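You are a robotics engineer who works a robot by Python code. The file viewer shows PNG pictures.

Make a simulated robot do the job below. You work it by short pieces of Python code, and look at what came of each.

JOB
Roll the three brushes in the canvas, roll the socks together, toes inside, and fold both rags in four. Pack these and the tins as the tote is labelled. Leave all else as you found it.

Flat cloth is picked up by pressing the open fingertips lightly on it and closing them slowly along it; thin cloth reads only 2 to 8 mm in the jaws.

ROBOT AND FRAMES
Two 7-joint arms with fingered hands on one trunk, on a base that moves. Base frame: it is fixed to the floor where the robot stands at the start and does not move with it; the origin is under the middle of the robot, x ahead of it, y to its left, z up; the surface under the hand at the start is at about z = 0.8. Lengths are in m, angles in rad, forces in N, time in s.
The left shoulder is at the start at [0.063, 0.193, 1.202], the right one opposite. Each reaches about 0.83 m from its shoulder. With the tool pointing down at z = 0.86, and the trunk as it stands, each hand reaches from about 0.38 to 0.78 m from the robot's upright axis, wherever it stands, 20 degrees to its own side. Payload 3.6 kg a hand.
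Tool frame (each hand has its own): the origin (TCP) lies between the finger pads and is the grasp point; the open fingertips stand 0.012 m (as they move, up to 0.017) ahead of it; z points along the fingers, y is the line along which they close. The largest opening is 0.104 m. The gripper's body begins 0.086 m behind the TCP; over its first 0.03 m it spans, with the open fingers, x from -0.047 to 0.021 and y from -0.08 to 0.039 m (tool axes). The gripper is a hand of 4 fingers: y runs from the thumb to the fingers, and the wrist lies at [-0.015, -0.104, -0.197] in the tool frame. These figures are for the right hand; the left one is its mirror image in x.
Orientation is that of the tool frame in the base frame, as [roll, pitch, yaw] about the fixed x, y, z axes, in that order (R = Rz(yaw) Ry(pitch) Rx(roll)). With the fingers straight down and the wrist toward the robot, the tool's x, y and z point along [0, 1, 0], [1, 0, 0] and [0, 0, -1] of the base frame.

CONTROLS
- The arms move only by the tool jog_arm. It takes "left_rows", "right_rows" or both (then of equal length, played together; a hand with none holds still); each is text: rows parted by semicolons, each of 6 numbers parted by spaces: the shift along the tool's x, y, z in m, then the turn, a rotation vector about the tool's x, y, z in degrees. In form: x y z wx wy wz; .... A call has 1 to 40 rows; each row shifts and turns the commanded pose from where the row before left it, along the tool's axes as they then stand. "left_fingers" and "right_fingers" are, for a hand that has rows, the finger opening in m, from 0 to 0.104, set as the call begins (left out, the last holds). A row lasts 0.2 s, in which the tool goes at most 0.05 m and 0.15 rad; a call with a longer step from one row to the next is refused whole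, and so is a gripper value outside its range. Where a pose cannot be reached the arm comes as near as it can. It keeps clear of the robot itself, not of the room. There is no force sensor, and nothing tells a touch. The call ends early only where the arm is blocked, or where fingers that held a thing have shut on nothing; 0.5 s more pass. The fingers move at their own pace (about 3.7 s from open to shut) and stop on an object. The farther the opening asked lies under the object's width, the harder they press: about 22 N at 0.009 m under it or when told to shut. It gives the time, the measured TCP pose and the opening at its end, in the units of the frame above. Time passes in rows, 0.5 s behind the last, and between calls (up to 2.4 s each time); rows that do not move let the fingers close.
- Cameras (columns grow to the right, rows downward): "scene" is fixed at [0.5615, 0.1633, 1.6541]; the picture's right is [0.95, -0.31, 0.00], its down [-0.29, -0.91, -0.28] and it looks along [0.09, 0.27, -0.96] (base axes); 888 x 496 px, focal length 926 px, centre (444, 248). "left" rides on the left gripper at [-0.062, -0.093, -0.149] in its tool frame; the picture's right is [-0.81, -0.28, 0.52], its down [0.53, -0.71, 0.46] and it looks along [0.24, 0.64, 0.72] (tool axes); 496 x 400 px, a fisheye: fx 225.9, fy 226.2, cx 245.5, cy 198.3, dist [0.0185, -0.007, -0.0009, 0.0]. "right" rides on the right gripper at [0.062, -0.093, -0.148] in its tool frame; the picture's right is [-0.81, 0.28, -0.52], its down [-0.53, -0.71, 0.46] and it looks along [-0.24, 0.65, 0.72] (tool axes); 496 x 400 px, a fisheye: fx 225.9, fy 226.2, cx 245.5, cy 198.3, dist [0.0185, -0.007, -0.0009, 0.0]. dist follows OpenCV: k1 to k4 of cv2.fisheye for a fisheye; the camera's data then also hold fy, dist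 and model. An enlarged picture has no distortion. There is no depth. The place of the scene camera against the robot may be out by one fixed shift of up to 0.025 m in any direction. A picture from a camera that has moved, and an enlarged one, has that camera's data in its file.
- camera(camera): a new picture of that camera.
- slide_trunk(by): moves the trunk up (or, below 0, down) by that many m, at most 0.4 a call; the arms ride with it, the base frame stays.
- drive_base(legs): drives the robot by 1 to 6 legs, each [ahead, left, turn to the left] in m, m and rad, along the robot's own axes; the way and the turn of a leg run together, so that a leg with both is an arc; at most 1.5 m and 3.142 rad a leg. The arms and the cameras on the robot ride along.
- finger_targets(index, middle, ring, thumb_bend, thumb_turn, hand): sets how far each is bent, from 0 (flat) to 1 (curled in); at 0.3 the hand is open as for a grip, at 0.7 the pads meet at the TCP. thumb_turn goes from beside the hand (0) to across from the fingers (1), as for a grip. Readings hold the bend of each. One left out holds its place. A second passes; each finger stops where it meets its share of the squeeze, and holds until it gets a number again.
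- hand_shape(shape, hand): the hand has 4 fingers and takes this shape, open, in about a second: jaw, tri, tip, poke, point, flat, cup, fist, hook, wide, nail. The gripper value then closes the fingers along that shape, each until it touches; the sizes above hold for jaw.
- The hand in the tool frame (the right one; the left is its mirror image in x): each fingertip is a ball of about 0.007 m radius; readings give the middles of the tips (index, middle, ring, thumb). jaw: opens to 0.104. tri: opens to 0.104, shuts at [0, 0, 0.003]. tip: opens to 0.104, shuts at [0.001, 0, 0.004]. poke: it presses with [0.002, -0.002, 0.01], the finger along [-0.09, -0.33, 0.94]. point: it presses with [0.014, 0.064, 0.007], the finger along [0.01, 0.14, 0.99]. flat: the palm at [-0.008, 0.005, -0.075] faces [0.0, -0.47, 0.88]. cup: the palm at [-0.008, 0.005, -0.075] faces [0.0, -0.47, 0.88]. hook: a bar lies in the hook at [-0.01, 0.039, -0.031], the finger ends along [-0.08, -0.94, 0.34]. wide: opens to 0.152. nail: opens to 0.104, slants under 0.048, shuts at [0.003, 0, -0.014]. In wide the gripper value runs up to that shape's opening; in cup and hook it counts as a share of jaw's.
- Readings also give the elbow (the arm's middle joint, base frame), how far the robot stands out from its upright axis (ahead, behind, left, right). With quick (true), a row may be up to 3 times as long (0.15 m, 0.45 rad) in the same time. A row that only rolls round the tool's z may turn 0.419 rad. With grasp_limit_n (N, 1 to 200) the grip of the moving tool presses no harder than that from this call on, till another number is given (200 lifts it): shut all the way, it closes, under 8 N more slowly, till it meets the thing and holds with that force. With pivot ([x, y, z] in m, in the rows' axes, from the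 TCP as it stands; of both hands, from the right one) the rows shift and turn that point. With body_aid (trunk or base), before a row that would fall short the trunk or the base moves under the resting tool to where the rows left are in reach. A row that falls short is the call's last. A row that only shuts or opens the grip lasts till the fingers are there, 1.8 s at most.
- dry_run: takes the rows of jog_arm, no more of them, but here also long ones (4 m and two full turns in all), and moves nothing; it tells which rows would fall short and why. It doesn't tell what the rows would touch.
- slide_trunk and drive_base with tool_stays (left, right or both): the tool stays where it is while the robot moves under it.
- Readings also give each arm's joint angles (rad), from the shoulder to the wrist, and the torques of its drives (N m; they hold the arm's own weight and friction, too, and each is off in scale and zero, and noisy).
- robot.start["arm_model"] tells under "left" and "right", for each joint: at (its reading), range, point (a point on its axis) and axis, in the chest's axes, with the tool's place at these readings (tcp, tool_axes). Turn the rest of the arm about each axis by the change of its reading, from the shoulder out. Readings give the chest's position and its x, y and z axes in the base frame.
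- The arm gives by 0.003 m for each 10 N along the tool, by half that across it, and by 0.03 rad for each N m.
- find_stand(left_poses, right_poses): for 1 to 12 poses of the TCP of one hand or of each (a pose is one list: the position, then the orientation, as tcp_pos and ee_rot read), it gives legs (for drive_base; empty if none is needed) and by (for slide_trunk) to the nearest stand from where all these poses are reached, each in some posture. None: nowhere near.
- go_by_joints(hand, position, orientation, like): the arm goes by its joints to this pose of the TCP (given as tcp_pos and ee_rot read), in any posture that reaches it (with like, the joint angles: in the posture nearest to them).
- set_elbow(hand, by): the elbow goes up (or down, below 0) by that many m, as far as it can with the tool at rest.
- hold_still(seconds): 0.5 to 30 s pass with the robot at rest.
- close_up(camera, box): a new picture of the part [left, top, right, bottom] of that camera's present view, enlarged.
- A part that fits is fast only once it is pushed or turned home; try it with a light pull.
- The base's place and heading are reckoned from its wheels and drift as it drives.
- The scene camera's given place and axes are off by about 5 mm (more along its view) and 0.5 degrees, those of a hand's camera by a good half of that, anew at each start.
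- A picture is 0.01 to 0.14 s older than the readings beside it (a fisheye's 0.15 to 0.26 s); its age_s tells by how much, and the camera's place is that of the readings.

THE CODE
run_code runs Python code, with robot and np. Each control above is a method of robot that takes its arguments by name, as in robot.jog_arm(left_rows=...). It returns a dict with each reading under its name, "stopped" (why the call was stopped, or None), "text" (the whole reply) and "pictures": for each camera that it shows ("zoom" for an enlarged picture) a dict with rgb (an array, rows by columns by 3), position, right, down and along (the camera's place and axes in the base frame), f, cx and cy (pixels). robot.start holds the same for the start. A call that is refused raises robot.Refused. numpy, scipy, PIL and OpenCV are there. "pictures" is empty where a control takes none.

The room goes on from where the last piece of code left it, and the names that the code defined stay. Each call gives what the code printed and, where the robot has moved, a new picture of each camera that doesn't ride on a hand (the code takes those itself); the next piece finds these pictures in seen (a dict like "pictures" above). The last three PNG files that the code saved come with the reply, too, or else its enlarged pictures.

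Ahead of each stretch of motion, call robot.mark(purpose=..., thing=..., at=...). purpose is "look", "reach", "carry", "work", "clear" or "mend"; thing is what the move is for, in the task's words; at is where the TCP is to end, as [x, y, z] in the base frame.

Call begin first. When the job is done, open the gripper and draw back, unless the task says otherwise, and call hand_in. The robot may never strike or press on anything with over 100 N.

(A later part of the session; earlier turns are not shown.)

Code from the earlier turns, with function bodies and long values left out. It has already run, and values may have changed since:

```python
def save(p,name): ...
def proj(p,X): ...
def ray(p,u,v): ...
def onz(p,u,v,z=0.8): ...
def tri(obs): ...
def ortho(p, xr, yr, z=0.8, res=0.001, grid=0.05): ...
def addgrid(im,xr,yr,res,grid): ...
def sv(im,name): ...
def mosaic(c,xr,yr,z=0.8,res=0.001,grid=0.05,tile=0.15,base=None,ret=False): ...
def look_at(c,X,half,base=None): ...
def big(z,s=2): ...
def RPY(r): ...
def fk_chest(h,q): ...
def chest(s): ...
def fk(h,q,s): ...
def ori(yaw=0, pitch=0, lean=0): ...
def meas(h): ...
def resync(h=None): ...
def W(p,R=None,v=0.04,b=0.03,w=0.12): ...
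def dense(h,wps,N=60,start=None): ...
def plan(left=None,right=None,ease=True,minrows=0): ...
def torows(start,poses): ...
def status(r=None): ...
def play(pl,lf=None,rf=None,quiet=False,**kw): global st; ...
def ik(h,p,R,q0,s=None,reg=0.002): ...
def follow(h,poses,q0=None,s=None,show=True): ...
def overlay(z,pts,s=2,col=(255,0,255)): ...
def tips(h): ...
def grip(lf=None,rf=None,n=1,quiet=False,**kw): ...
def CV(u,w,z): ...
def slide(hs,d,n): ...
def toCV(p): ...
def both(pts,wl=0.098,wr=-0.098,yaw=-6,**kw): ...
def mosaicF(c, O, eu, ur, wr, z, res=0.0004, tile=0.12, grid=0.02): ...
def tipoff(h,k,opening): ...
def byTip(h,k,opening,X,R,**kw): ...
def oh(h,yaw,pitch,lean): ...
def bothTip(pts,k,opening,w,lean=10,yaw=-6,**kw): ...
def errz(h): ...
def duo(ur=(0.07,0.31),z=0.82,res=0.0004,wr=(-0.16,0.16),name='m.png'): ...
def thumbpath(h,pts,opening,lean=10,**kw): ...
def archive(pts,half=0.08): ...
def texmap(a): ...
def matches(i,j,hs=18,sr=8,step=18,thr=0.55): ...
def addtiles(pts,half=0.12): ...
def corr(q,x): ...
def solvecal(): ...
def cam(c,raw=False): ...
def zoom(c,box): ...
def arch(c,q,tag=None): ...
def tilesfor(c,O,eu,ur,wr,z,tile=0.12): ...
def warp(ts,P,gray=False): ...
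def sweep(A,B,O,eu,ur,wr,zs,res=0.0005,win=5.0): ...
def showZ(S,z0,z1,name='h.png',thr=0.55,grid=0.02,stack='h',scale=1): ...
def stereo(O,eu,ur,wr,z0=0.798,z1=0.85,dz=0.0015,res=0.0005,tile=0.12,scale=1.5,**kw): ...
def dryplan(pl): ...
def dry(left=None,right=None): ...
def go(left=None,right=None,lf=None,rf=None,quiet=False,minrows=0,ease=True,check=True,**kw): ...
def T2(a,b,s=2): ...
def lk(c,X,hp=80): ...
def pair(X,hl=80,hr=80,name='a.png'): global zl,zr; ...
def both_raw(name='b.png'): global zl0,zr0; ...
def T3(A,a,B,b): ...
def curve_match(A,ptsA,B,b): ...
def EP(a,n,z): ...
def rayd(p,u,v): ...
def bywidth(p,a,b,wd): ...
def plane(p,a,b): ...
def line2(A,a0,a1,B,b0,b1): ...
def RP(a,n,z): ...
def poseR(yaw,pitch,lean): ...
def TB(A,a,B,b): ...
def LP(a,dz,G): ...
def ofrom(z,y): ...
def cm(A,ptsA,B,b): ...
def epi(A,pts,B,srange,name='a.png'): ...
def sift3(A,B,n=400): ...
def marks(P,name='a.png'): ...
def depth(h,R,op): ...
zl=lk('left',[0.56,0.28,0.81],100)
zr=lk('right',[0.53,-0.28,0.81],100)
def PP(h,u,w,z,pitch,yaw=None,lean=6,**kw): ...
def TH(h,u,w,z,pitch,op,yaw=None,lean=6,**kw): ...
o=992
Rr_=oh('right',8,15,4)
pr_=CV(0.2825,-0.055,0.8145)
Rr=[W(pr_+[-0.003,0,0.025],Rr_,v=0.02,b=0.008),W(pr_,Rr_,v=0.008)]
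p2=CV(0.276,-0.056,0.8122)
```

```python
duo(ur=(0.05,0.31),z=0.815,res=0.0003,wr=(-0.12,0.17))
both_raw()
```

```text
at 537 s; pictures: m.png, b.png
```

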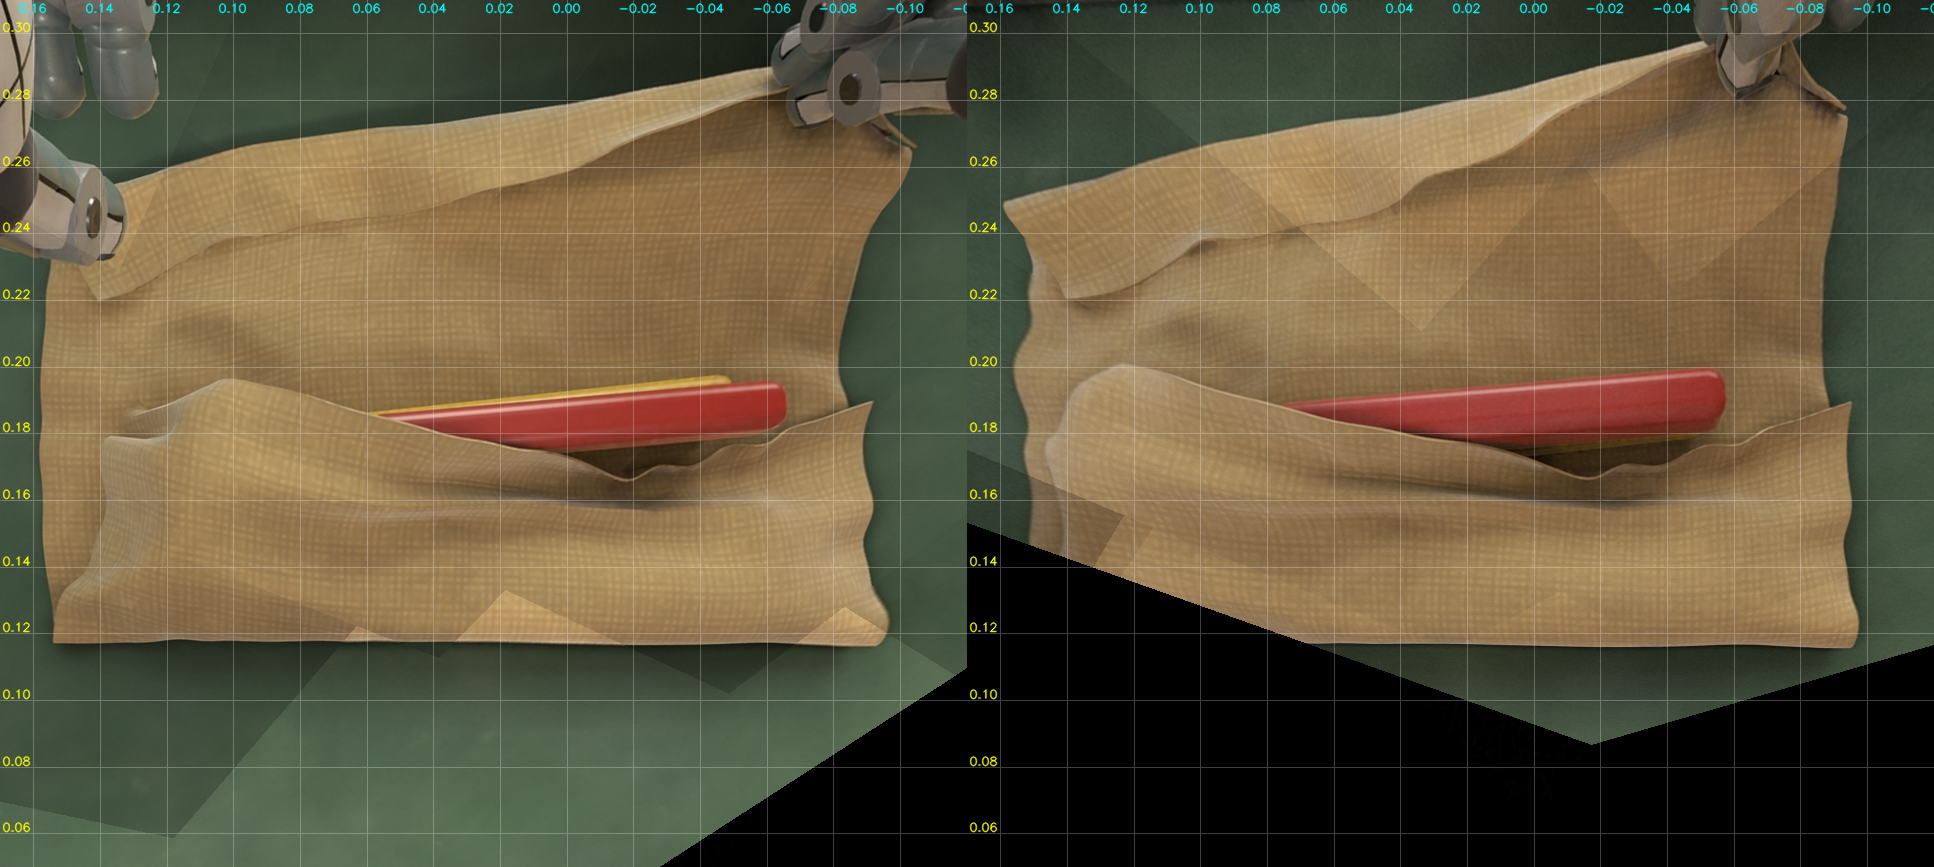

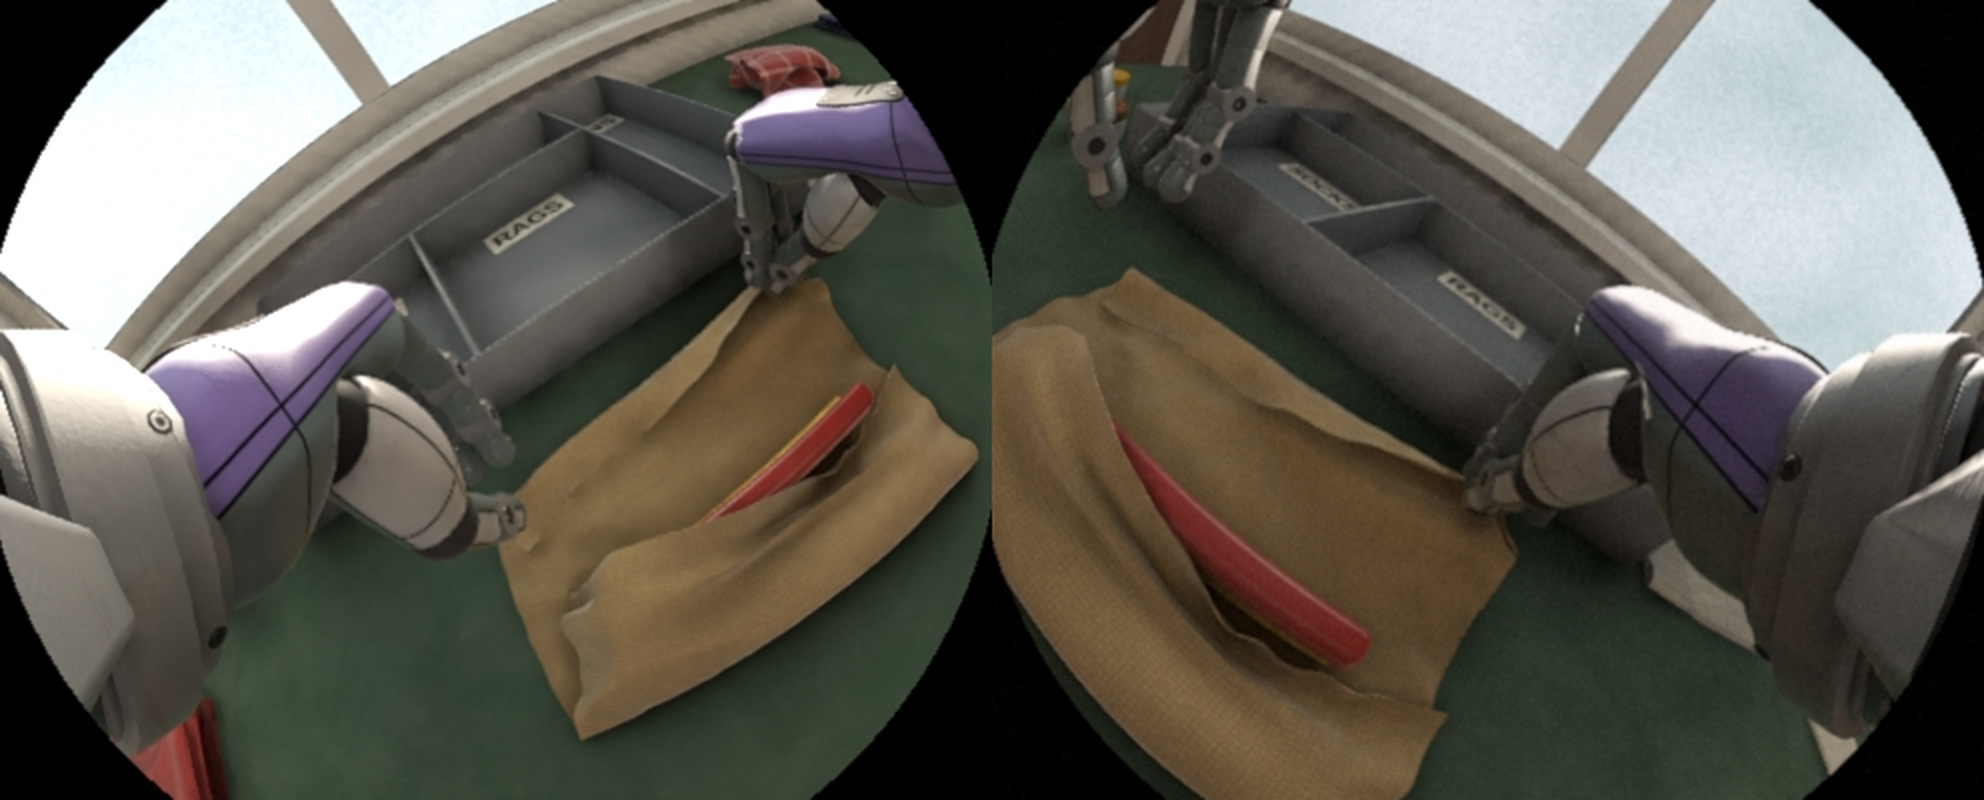

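```python
pair(CV(0.18,0.0,0.815),70,80,name='b.png')
st=robot.hold_still(seconds=3)
pair(CV(0.18,0.0,0.815),70,80)
duo(ur=(0.10,0.24),z=0.82,res=0.0003,wr=(-0.12,0.17))
```

```text
right pic starts at col 992 (992, 992, 3) (992, 992, 3)
right pic starts at col 992 (992, 992, 3) (992, 992, 3)
at 540 s; pictures: scene, b.png, a.png, m.png
```

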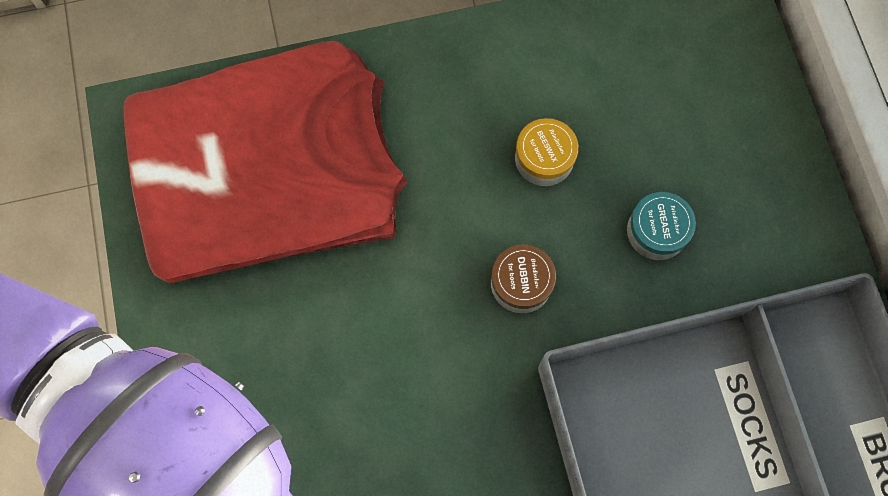

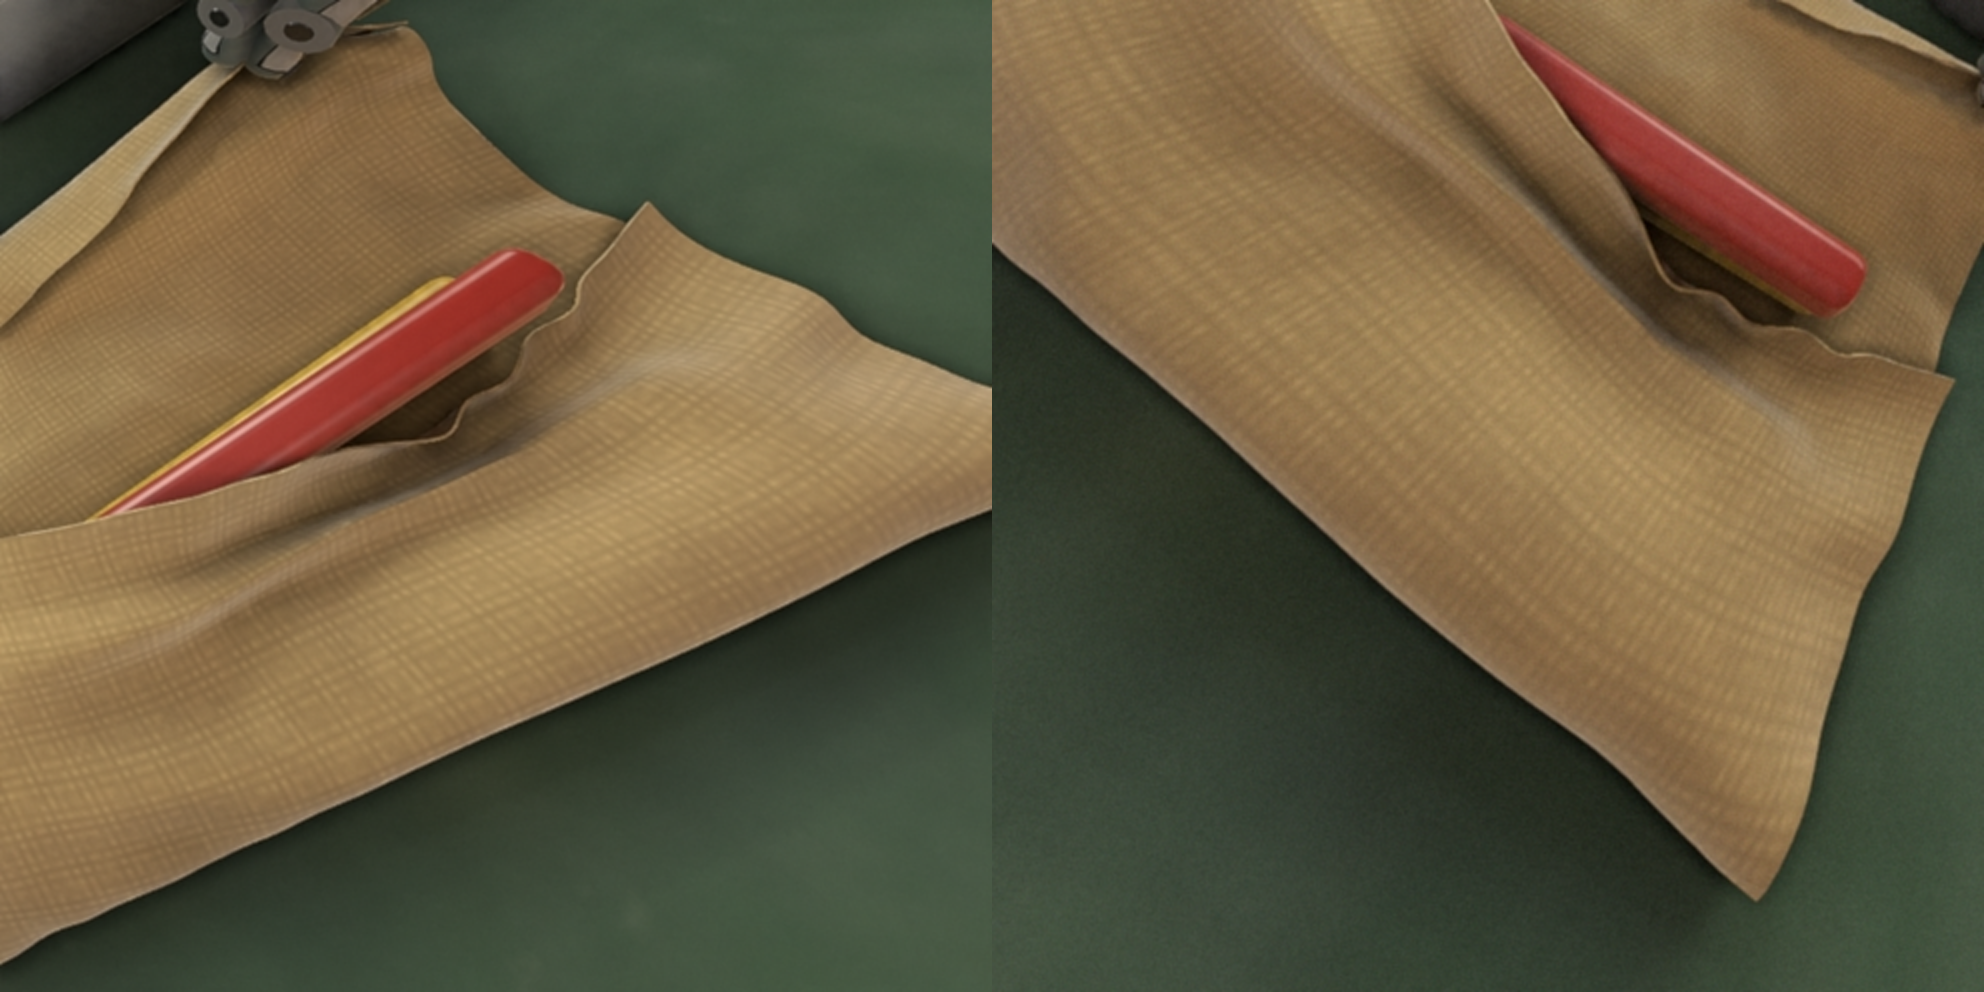

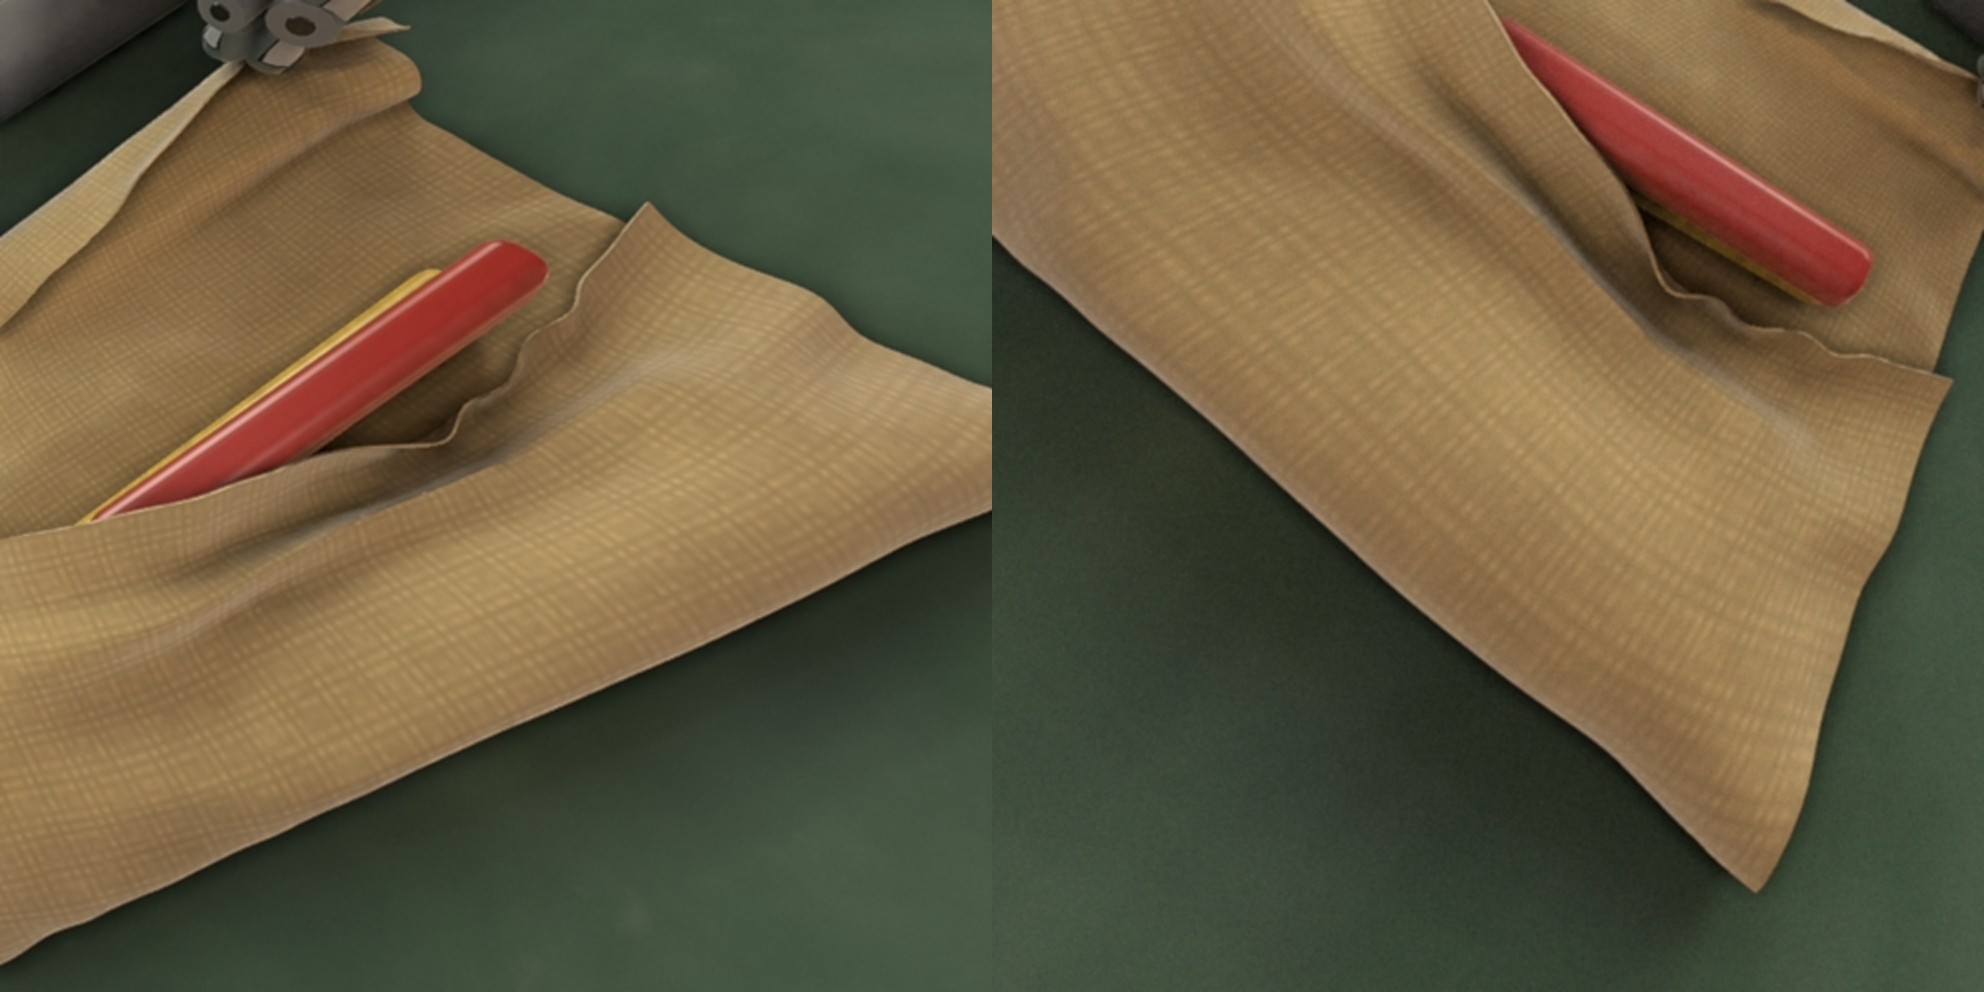

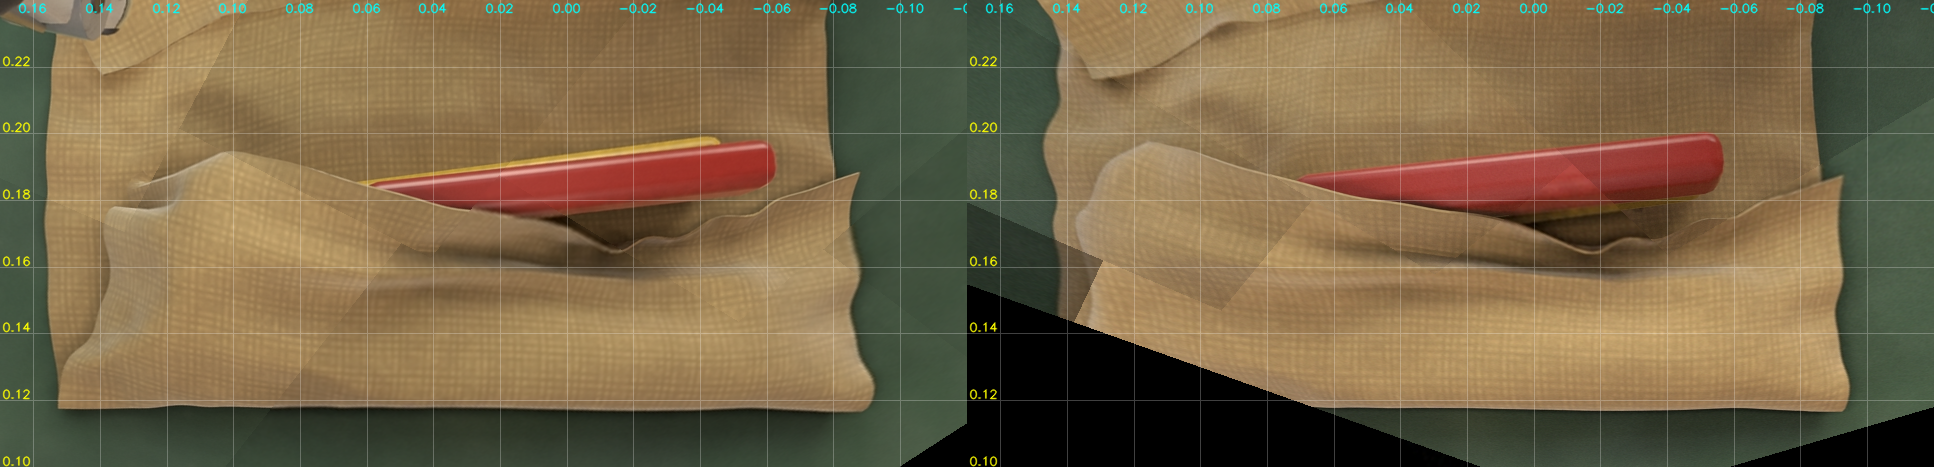

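```python
Rl_=oh('left',0,4,8); print(depth('left',Rl_,0.022))
pl_=CV(0.259,0.110,0.8118)
L=[W(pl_+[0,0,0.02],Rl_,v=0.03,b=0.008),W(pl_,Rl_,v=0.012)]
if dry(L,None):
    robot.mark(purpose='reach',thing='canvas far edge',at=list(pl_))
    go(left=L,lf=0.022)
    robot.mark(purpose='work',thing='canvas tail',at=list(CV(0.235,0.11,0.85)))
    grip(lf=0.0,n=1,grasp_limit_n=15)
    try: go(left=[W(CV(0.243,0.110,0.848),oh('left',-6,4,8),v=0.012)],right=[W(CV(0.243,-0.056,0.872),oh('right',2,12,4),v=0.012)])
    except RuntimeError as e: print(e)
    duo(ur=(0.09,0.29),z=0.82,res=0.0003,wr=(-0.12,0.17))
    pair(CV(0.19,0.03,0.82),110,110)
```

```text
{'index': 0.0018, 'middle': 0.0042, 'ring': 0.0026, 'thumb': 0.0043}
left: p=[0.6058 0.0788 0.8144] err=[0.7 0.5 2.6]mm 0.3deg open=0.0216 q=[ 1.5   0.57 -1.48  1.51  0.51 -0.92  1.3 ]
right: p=[ 0.5981 -0.0873  0.8454] err=[-0.6  0.6  0.4]mm 0.1deg open=0.0 q=[ 1.81  0.65 -1.93  1.7   0.26 -0.81  1.67]
t 540.9 stopped None chest [0.0438, -0.0, 1.2105] base [-0.0002, 0.001, 0.001]
left: p=[0.6062 0.0784 0.8138] err=[1.1 0.1 2. ]mm 0.4deg open=0.0 q=[ 1.5   0.57 -1.48  1.51  0.5  -0.92  1.3 ]
right: p=[ 0.5985 -0.0872  0.8453] err=[-0.2  0.7  0.3]mm 0.2deg open=0.0 q=[ 1.81  0.65 -1.93  1.7   0.26 -0.81  1.67]
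t 542.9 stopped None chest [0.0443, -0.0, 1.2104] base [-0.0002, 0.001, 0.001]
left: p=[0.5901 0.0808 0.8476] err=[ 0.9  0.8 -0.4]mm 0.4deg open=0.0 q=[ 1.56  0.65 -1.47  1.64  0.61 -0.93  1.18]
right: p=[ 0.5723 -0.0845  0.8729] err=[0.5 0.6 0.9]mm 0.1deg open=0.0 q=[ 1.86  0.66 -1.9   1.85  0.38 -1.02  1.68]
t 544.5 stopped None chest [0.0446, 0.0001, 1.2103] base [-0.0002, 0.001, 0.001]
right pic starts at col 992 (992, 992, 3) (992, 992, 3)
at 545 s; pictures: scene, m.png, a.png
```

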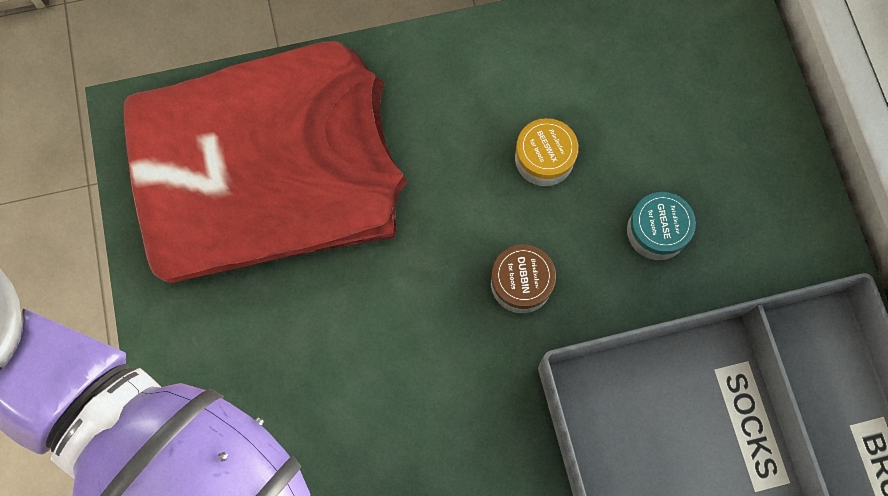

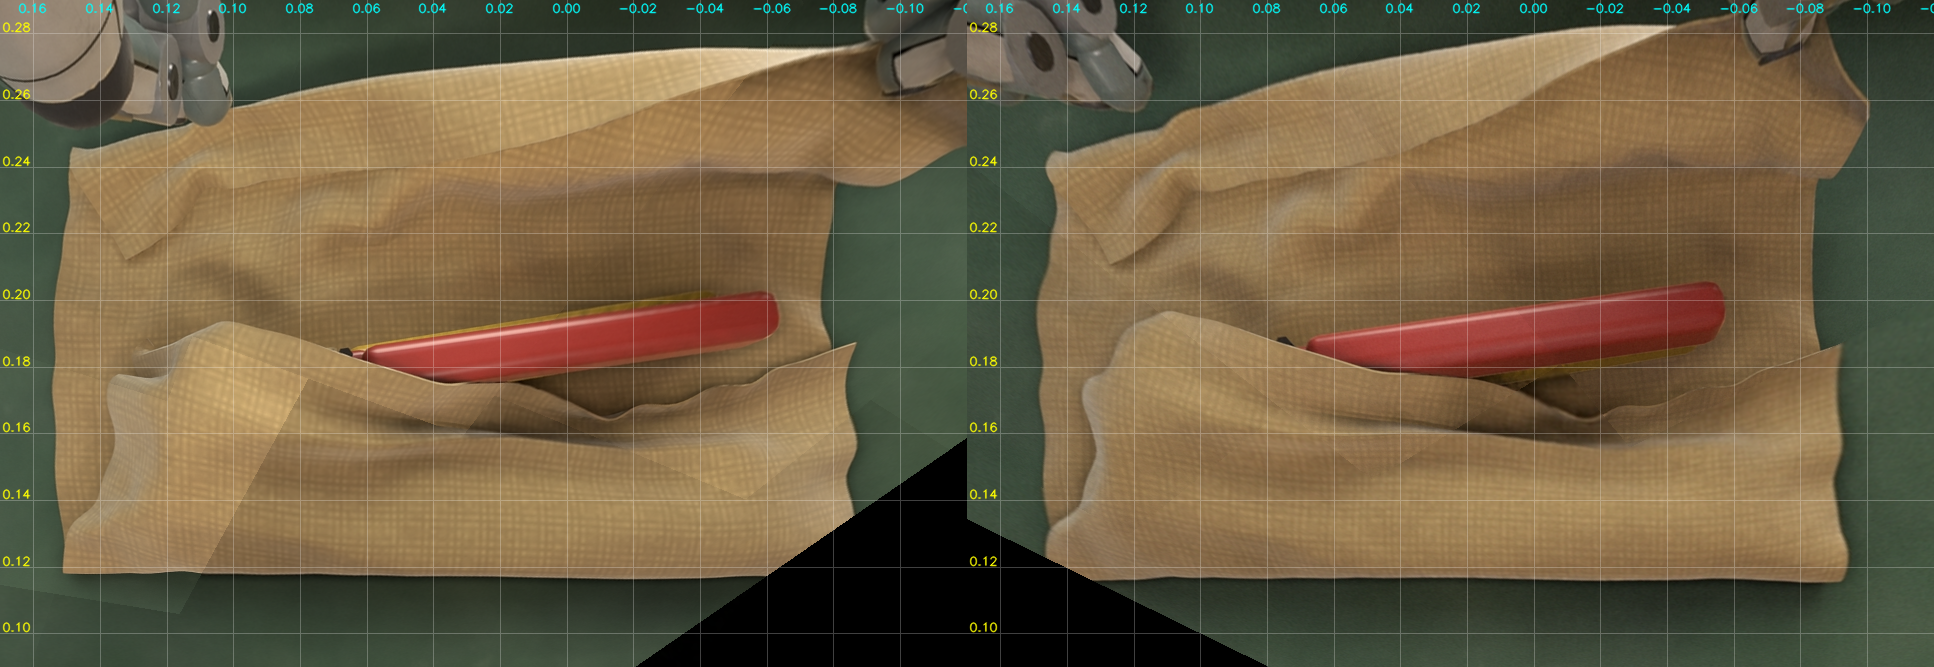

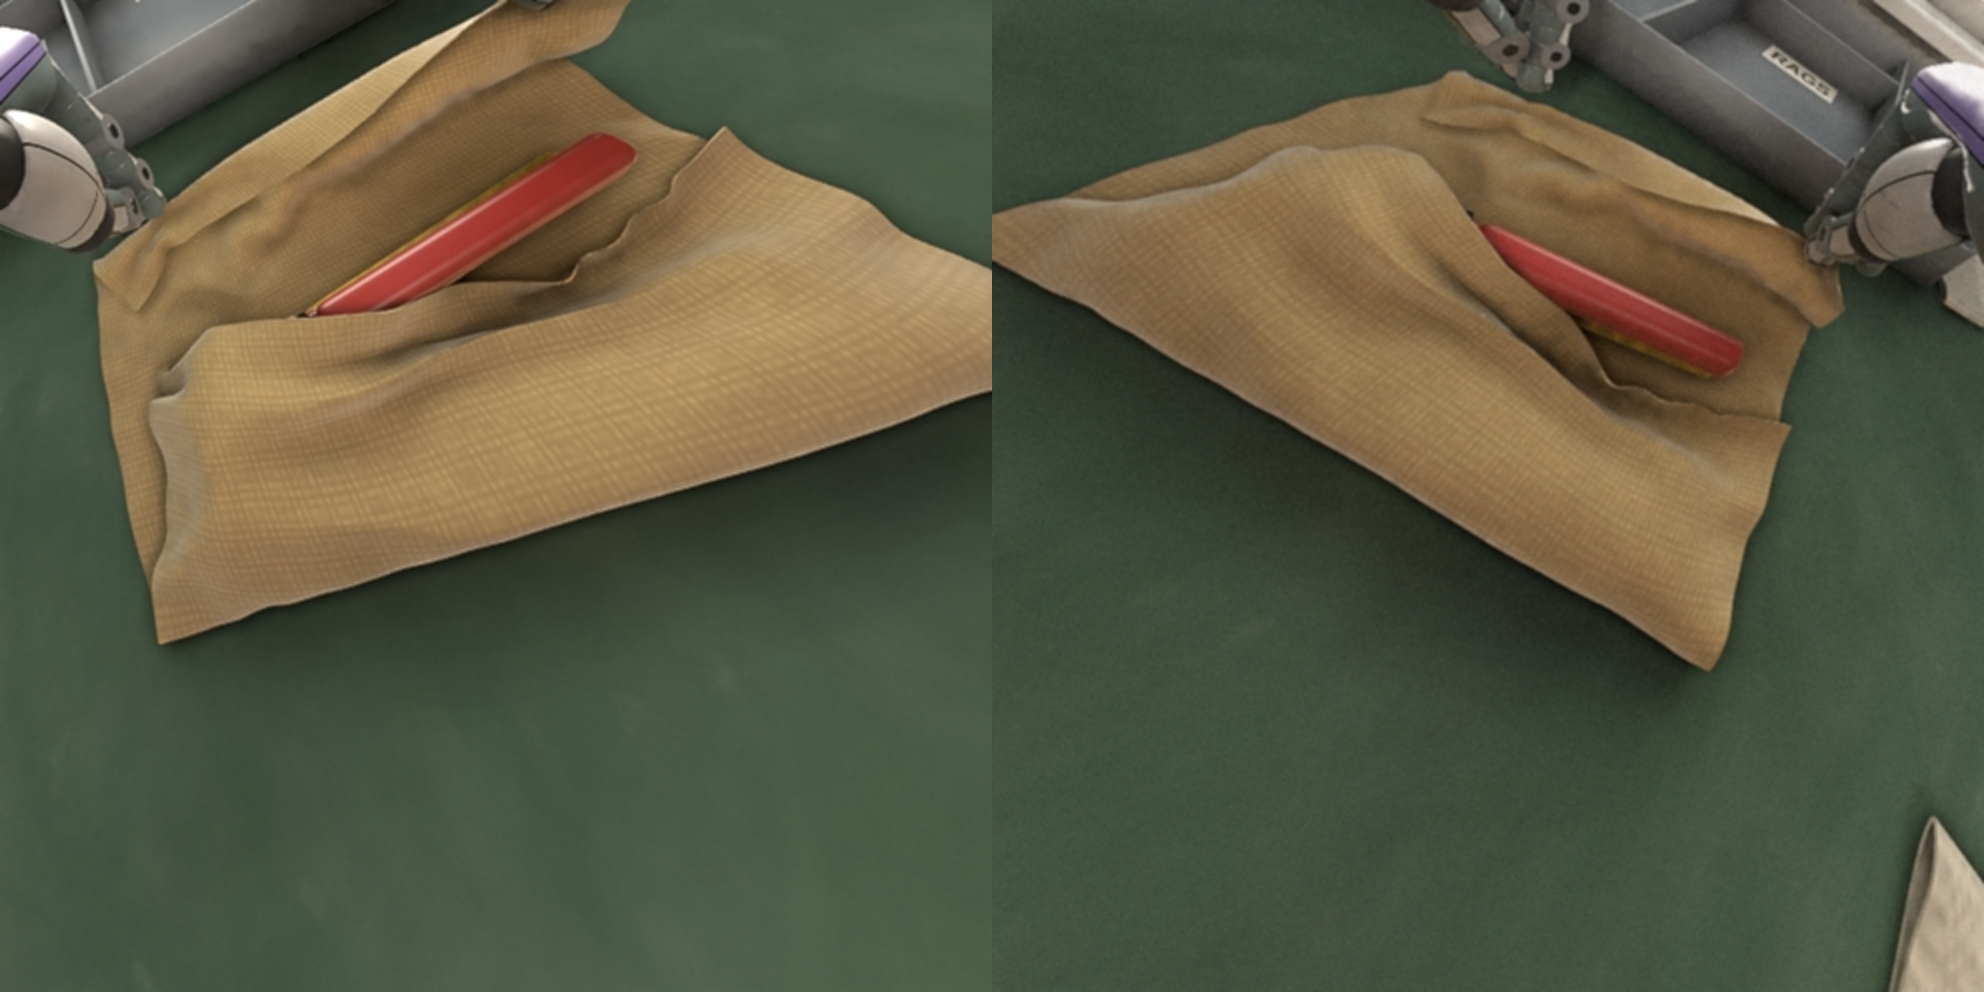

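```python
Rl_=oh('left',-2,0,16); dl=depth('left',Rl_,0.09); print(dl)
z_=0.8107+max(dl.values())
pl_=CV(0.159,0.033,z_)
L=[W(CV(0.21,0.10,0.872),oh('left',-4,2,12),v=0.02,b=0.02),W(pl_+[0,0,0.045],Rl_,v=0.02,b=0.012),W(pl_,Rl_,v=0.015)]
Rr=[W(CV(0.268,-0.058,0.85),oh('right',8,14,14),v=0.015),W(CV(0.274,-0.058,0.835),oh('right',8,14,14),v=0.015)]
if dry(L,Rr):
    robot.mark(purpose='mend',thing='brushes',at=list(pl_))
    try: go(left=L,right=Rr,lf=0.09)
    except RuntimeError as e: print(e)
    print([np.round(toCV(t),4) for t in tips('left')])
    pair(CV(0.17,0.02,0.815),110,110)
```

```text
{'index': 0.0022, 'middle': 0.0069, 'ring': 0.0077, 'thumb': 0.0029}
left: p=[0.4987 0.0129 0.818 ] err=[ 1.1  0.7 -0.4]mm 0.5deg open=0.0888 q=[ 1.39  0.61 -1.47  1.87  0.41 -1.07  1.5 ]
right: p=[ 0.6031 -0.0904  0.8356] err=[ 0.7 -0.1  0.6]mm 0.4deg open=0.0 q=[ 1.74  0.7  -1.88  1.63  0.25 -0.57  1.7 ]
t 546.9 stopped None chest [0.0444, 0.0, 1.2109] base [-0.0002, 0.001, 0.001]
[array([0.2138, 0.0297, 0.8162]), array([0.2122, 0.0468, 0.8114]), array([0.2104, 0.0641, 0.8107]), array([0.1072, 0.0286, 0.814 ])]
right pic starts at col 992 (992, 992, 3) (992, 992, 3)
at 548 s; pictures: scene, a.png
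```

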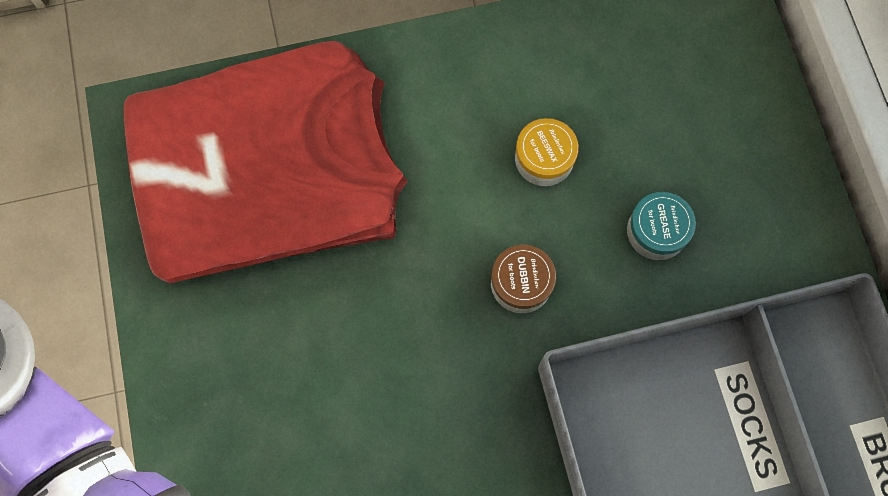

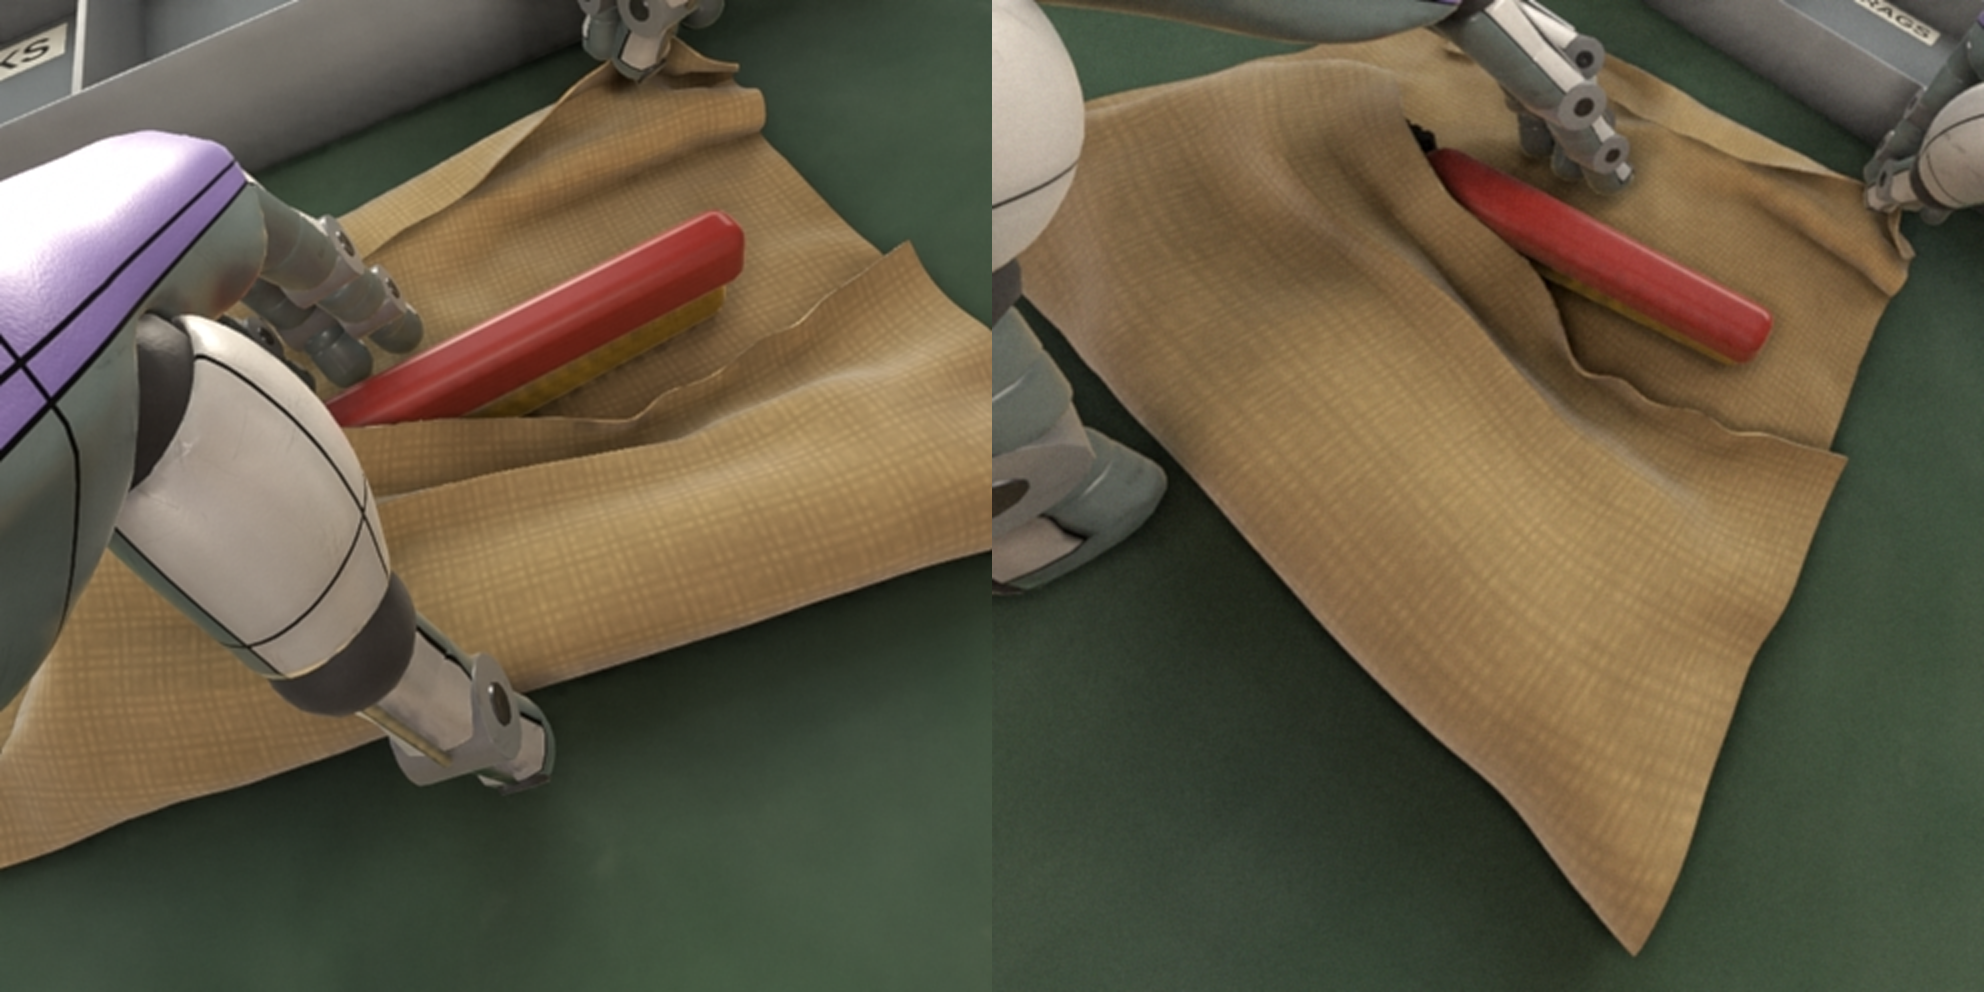

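```python
robot.mark(purpose='work',thing='brushes',at=list(CV(0.146,0.031,z_)))
try: go(left=[W(CV(0.147,0.031,z_),Rl_,v=0.0018)],lf=0.056,grasp_limit_n=3)
except RuntimeError as e: print(e)
print([np.round(toCV(t),4) for t in tips('left')])
pair(CV(0.16,0.02,0.815),110,110)
```

```text
left: p=[0.4868 0.0121 0.8181] err=[ 1.4  0.6 -0.3]mm 0.5deg open=0.0548 q=[ 1.39  0.62 -1.49  1.92  0.39 -1.09  1.54]
right: p=[ 0.603  -0.0905  0.8357] err=[ 0.6 -0.2  0.7]mm 0.4deg open=0.0 q=[ 1.74  0.7  -1.88  1.62  0.25 -0.57  1.7 ]
t 550.6 stopped None chest [0.0443, 0.0, 1.2113] base [-0.0002, 0.001, 0.001]
[array([0.1835, 0.0276, 0.8156]), array([0.1823, 0.0442, 0.8109]), array([0.1821, 0.0612, 0.8103]), array([0.1124, 0.0277, 0.8156])]
right pic starts at col 992 (992, 992, 3) (992, 992, 3)
at 551 s; pictures: scene, a.png
```

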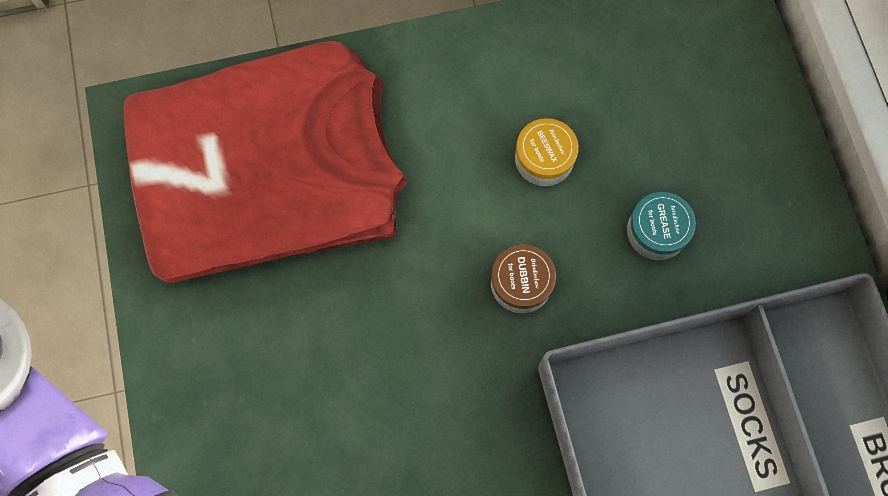

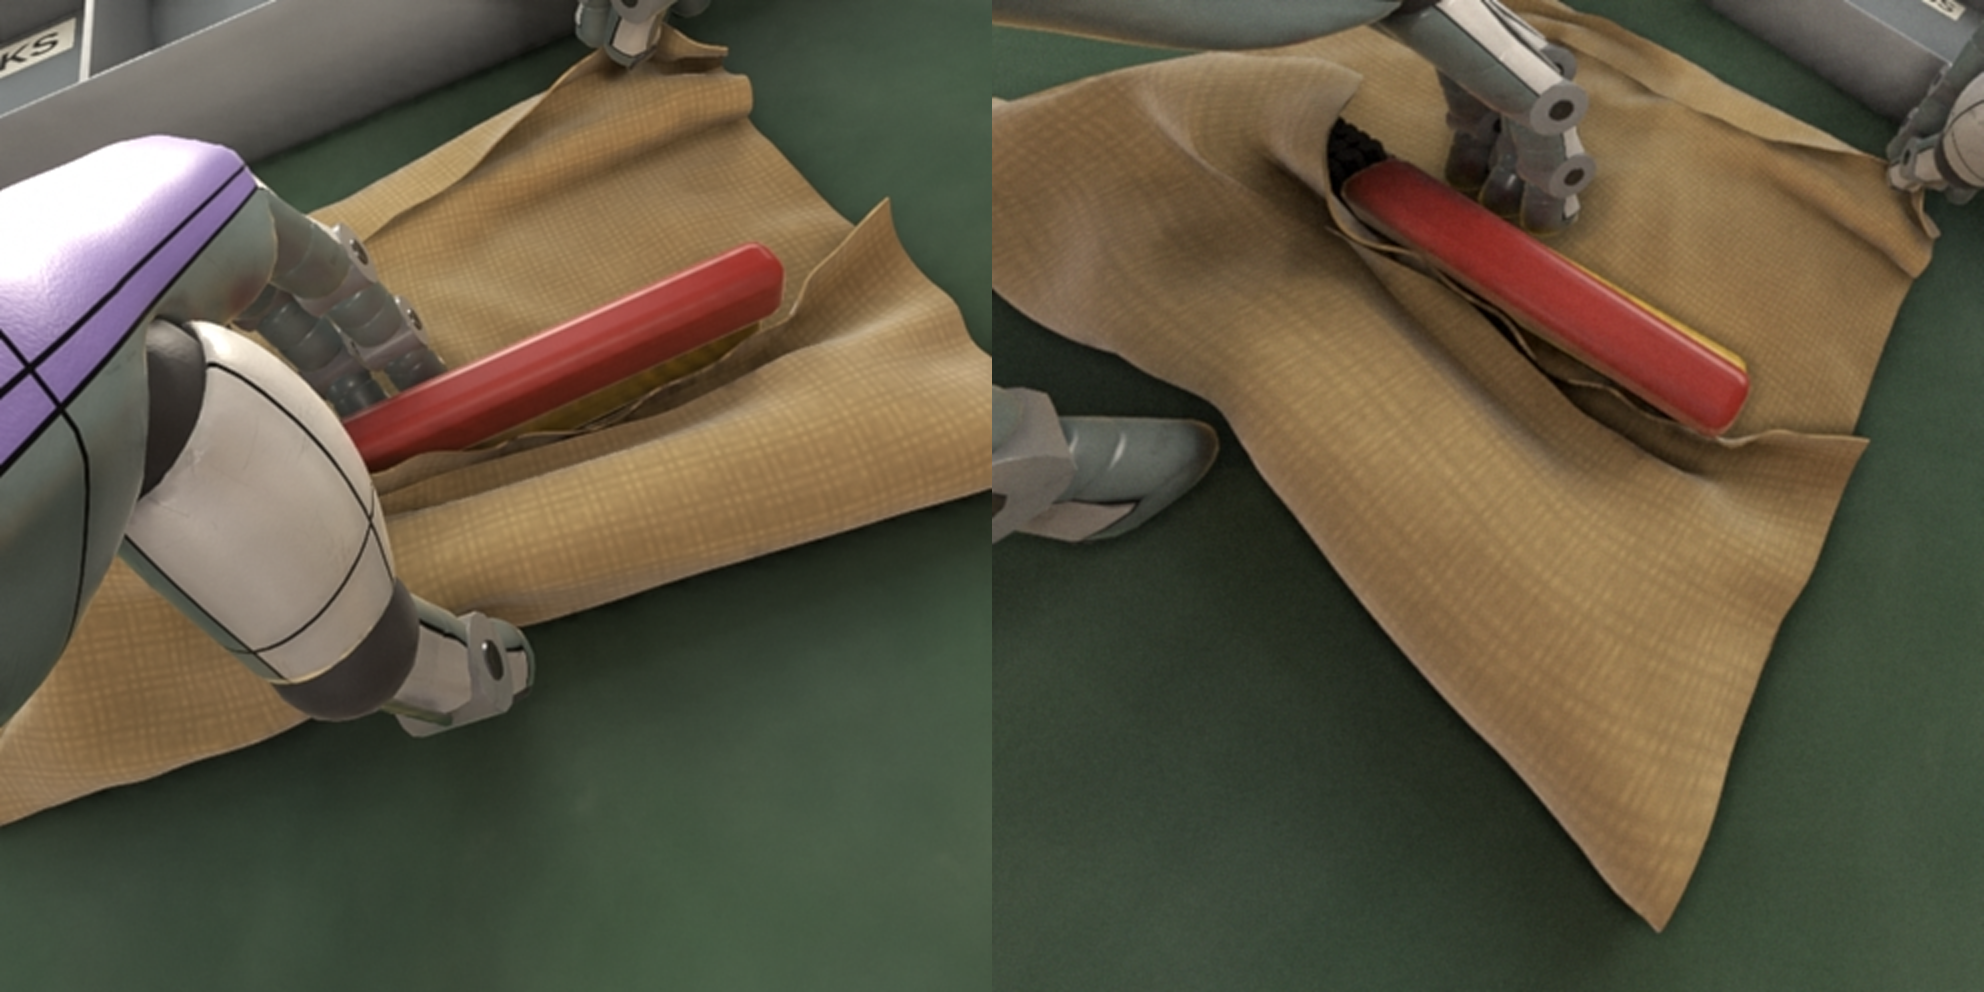

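```python
o=992
print('D',T3(zl,(888,198),zr,(1868-o,438)))
print('edge',T3(zl,(793,315),zr,(1735-o,447)))
print('side1',T3(zl,(950,298),zr,(1808-o,580)))
print('red end',T3(zl,(750,245),zr,(1748-o,375)))
duo(ur=(0.09,0.29),z=0.82,res=0.0003,wr=(-0.12,0.17))
```

```text
D (array([ 0.1895, -0.095 ,  0.8172]), array([0.0007, 0.0007]))
edge (array([ 0.1713, -0.0632,  0.8089]), array([0., 0.]))
side1 (array([ 0.1612, -0.0959,  0.8089]), array([0.0005, 0.0005]))
red end (array([ 0.1802, -0.0559,  0.8292]), array([0.0003, 0.0003]))
at 556 s; pictures: m.png
```

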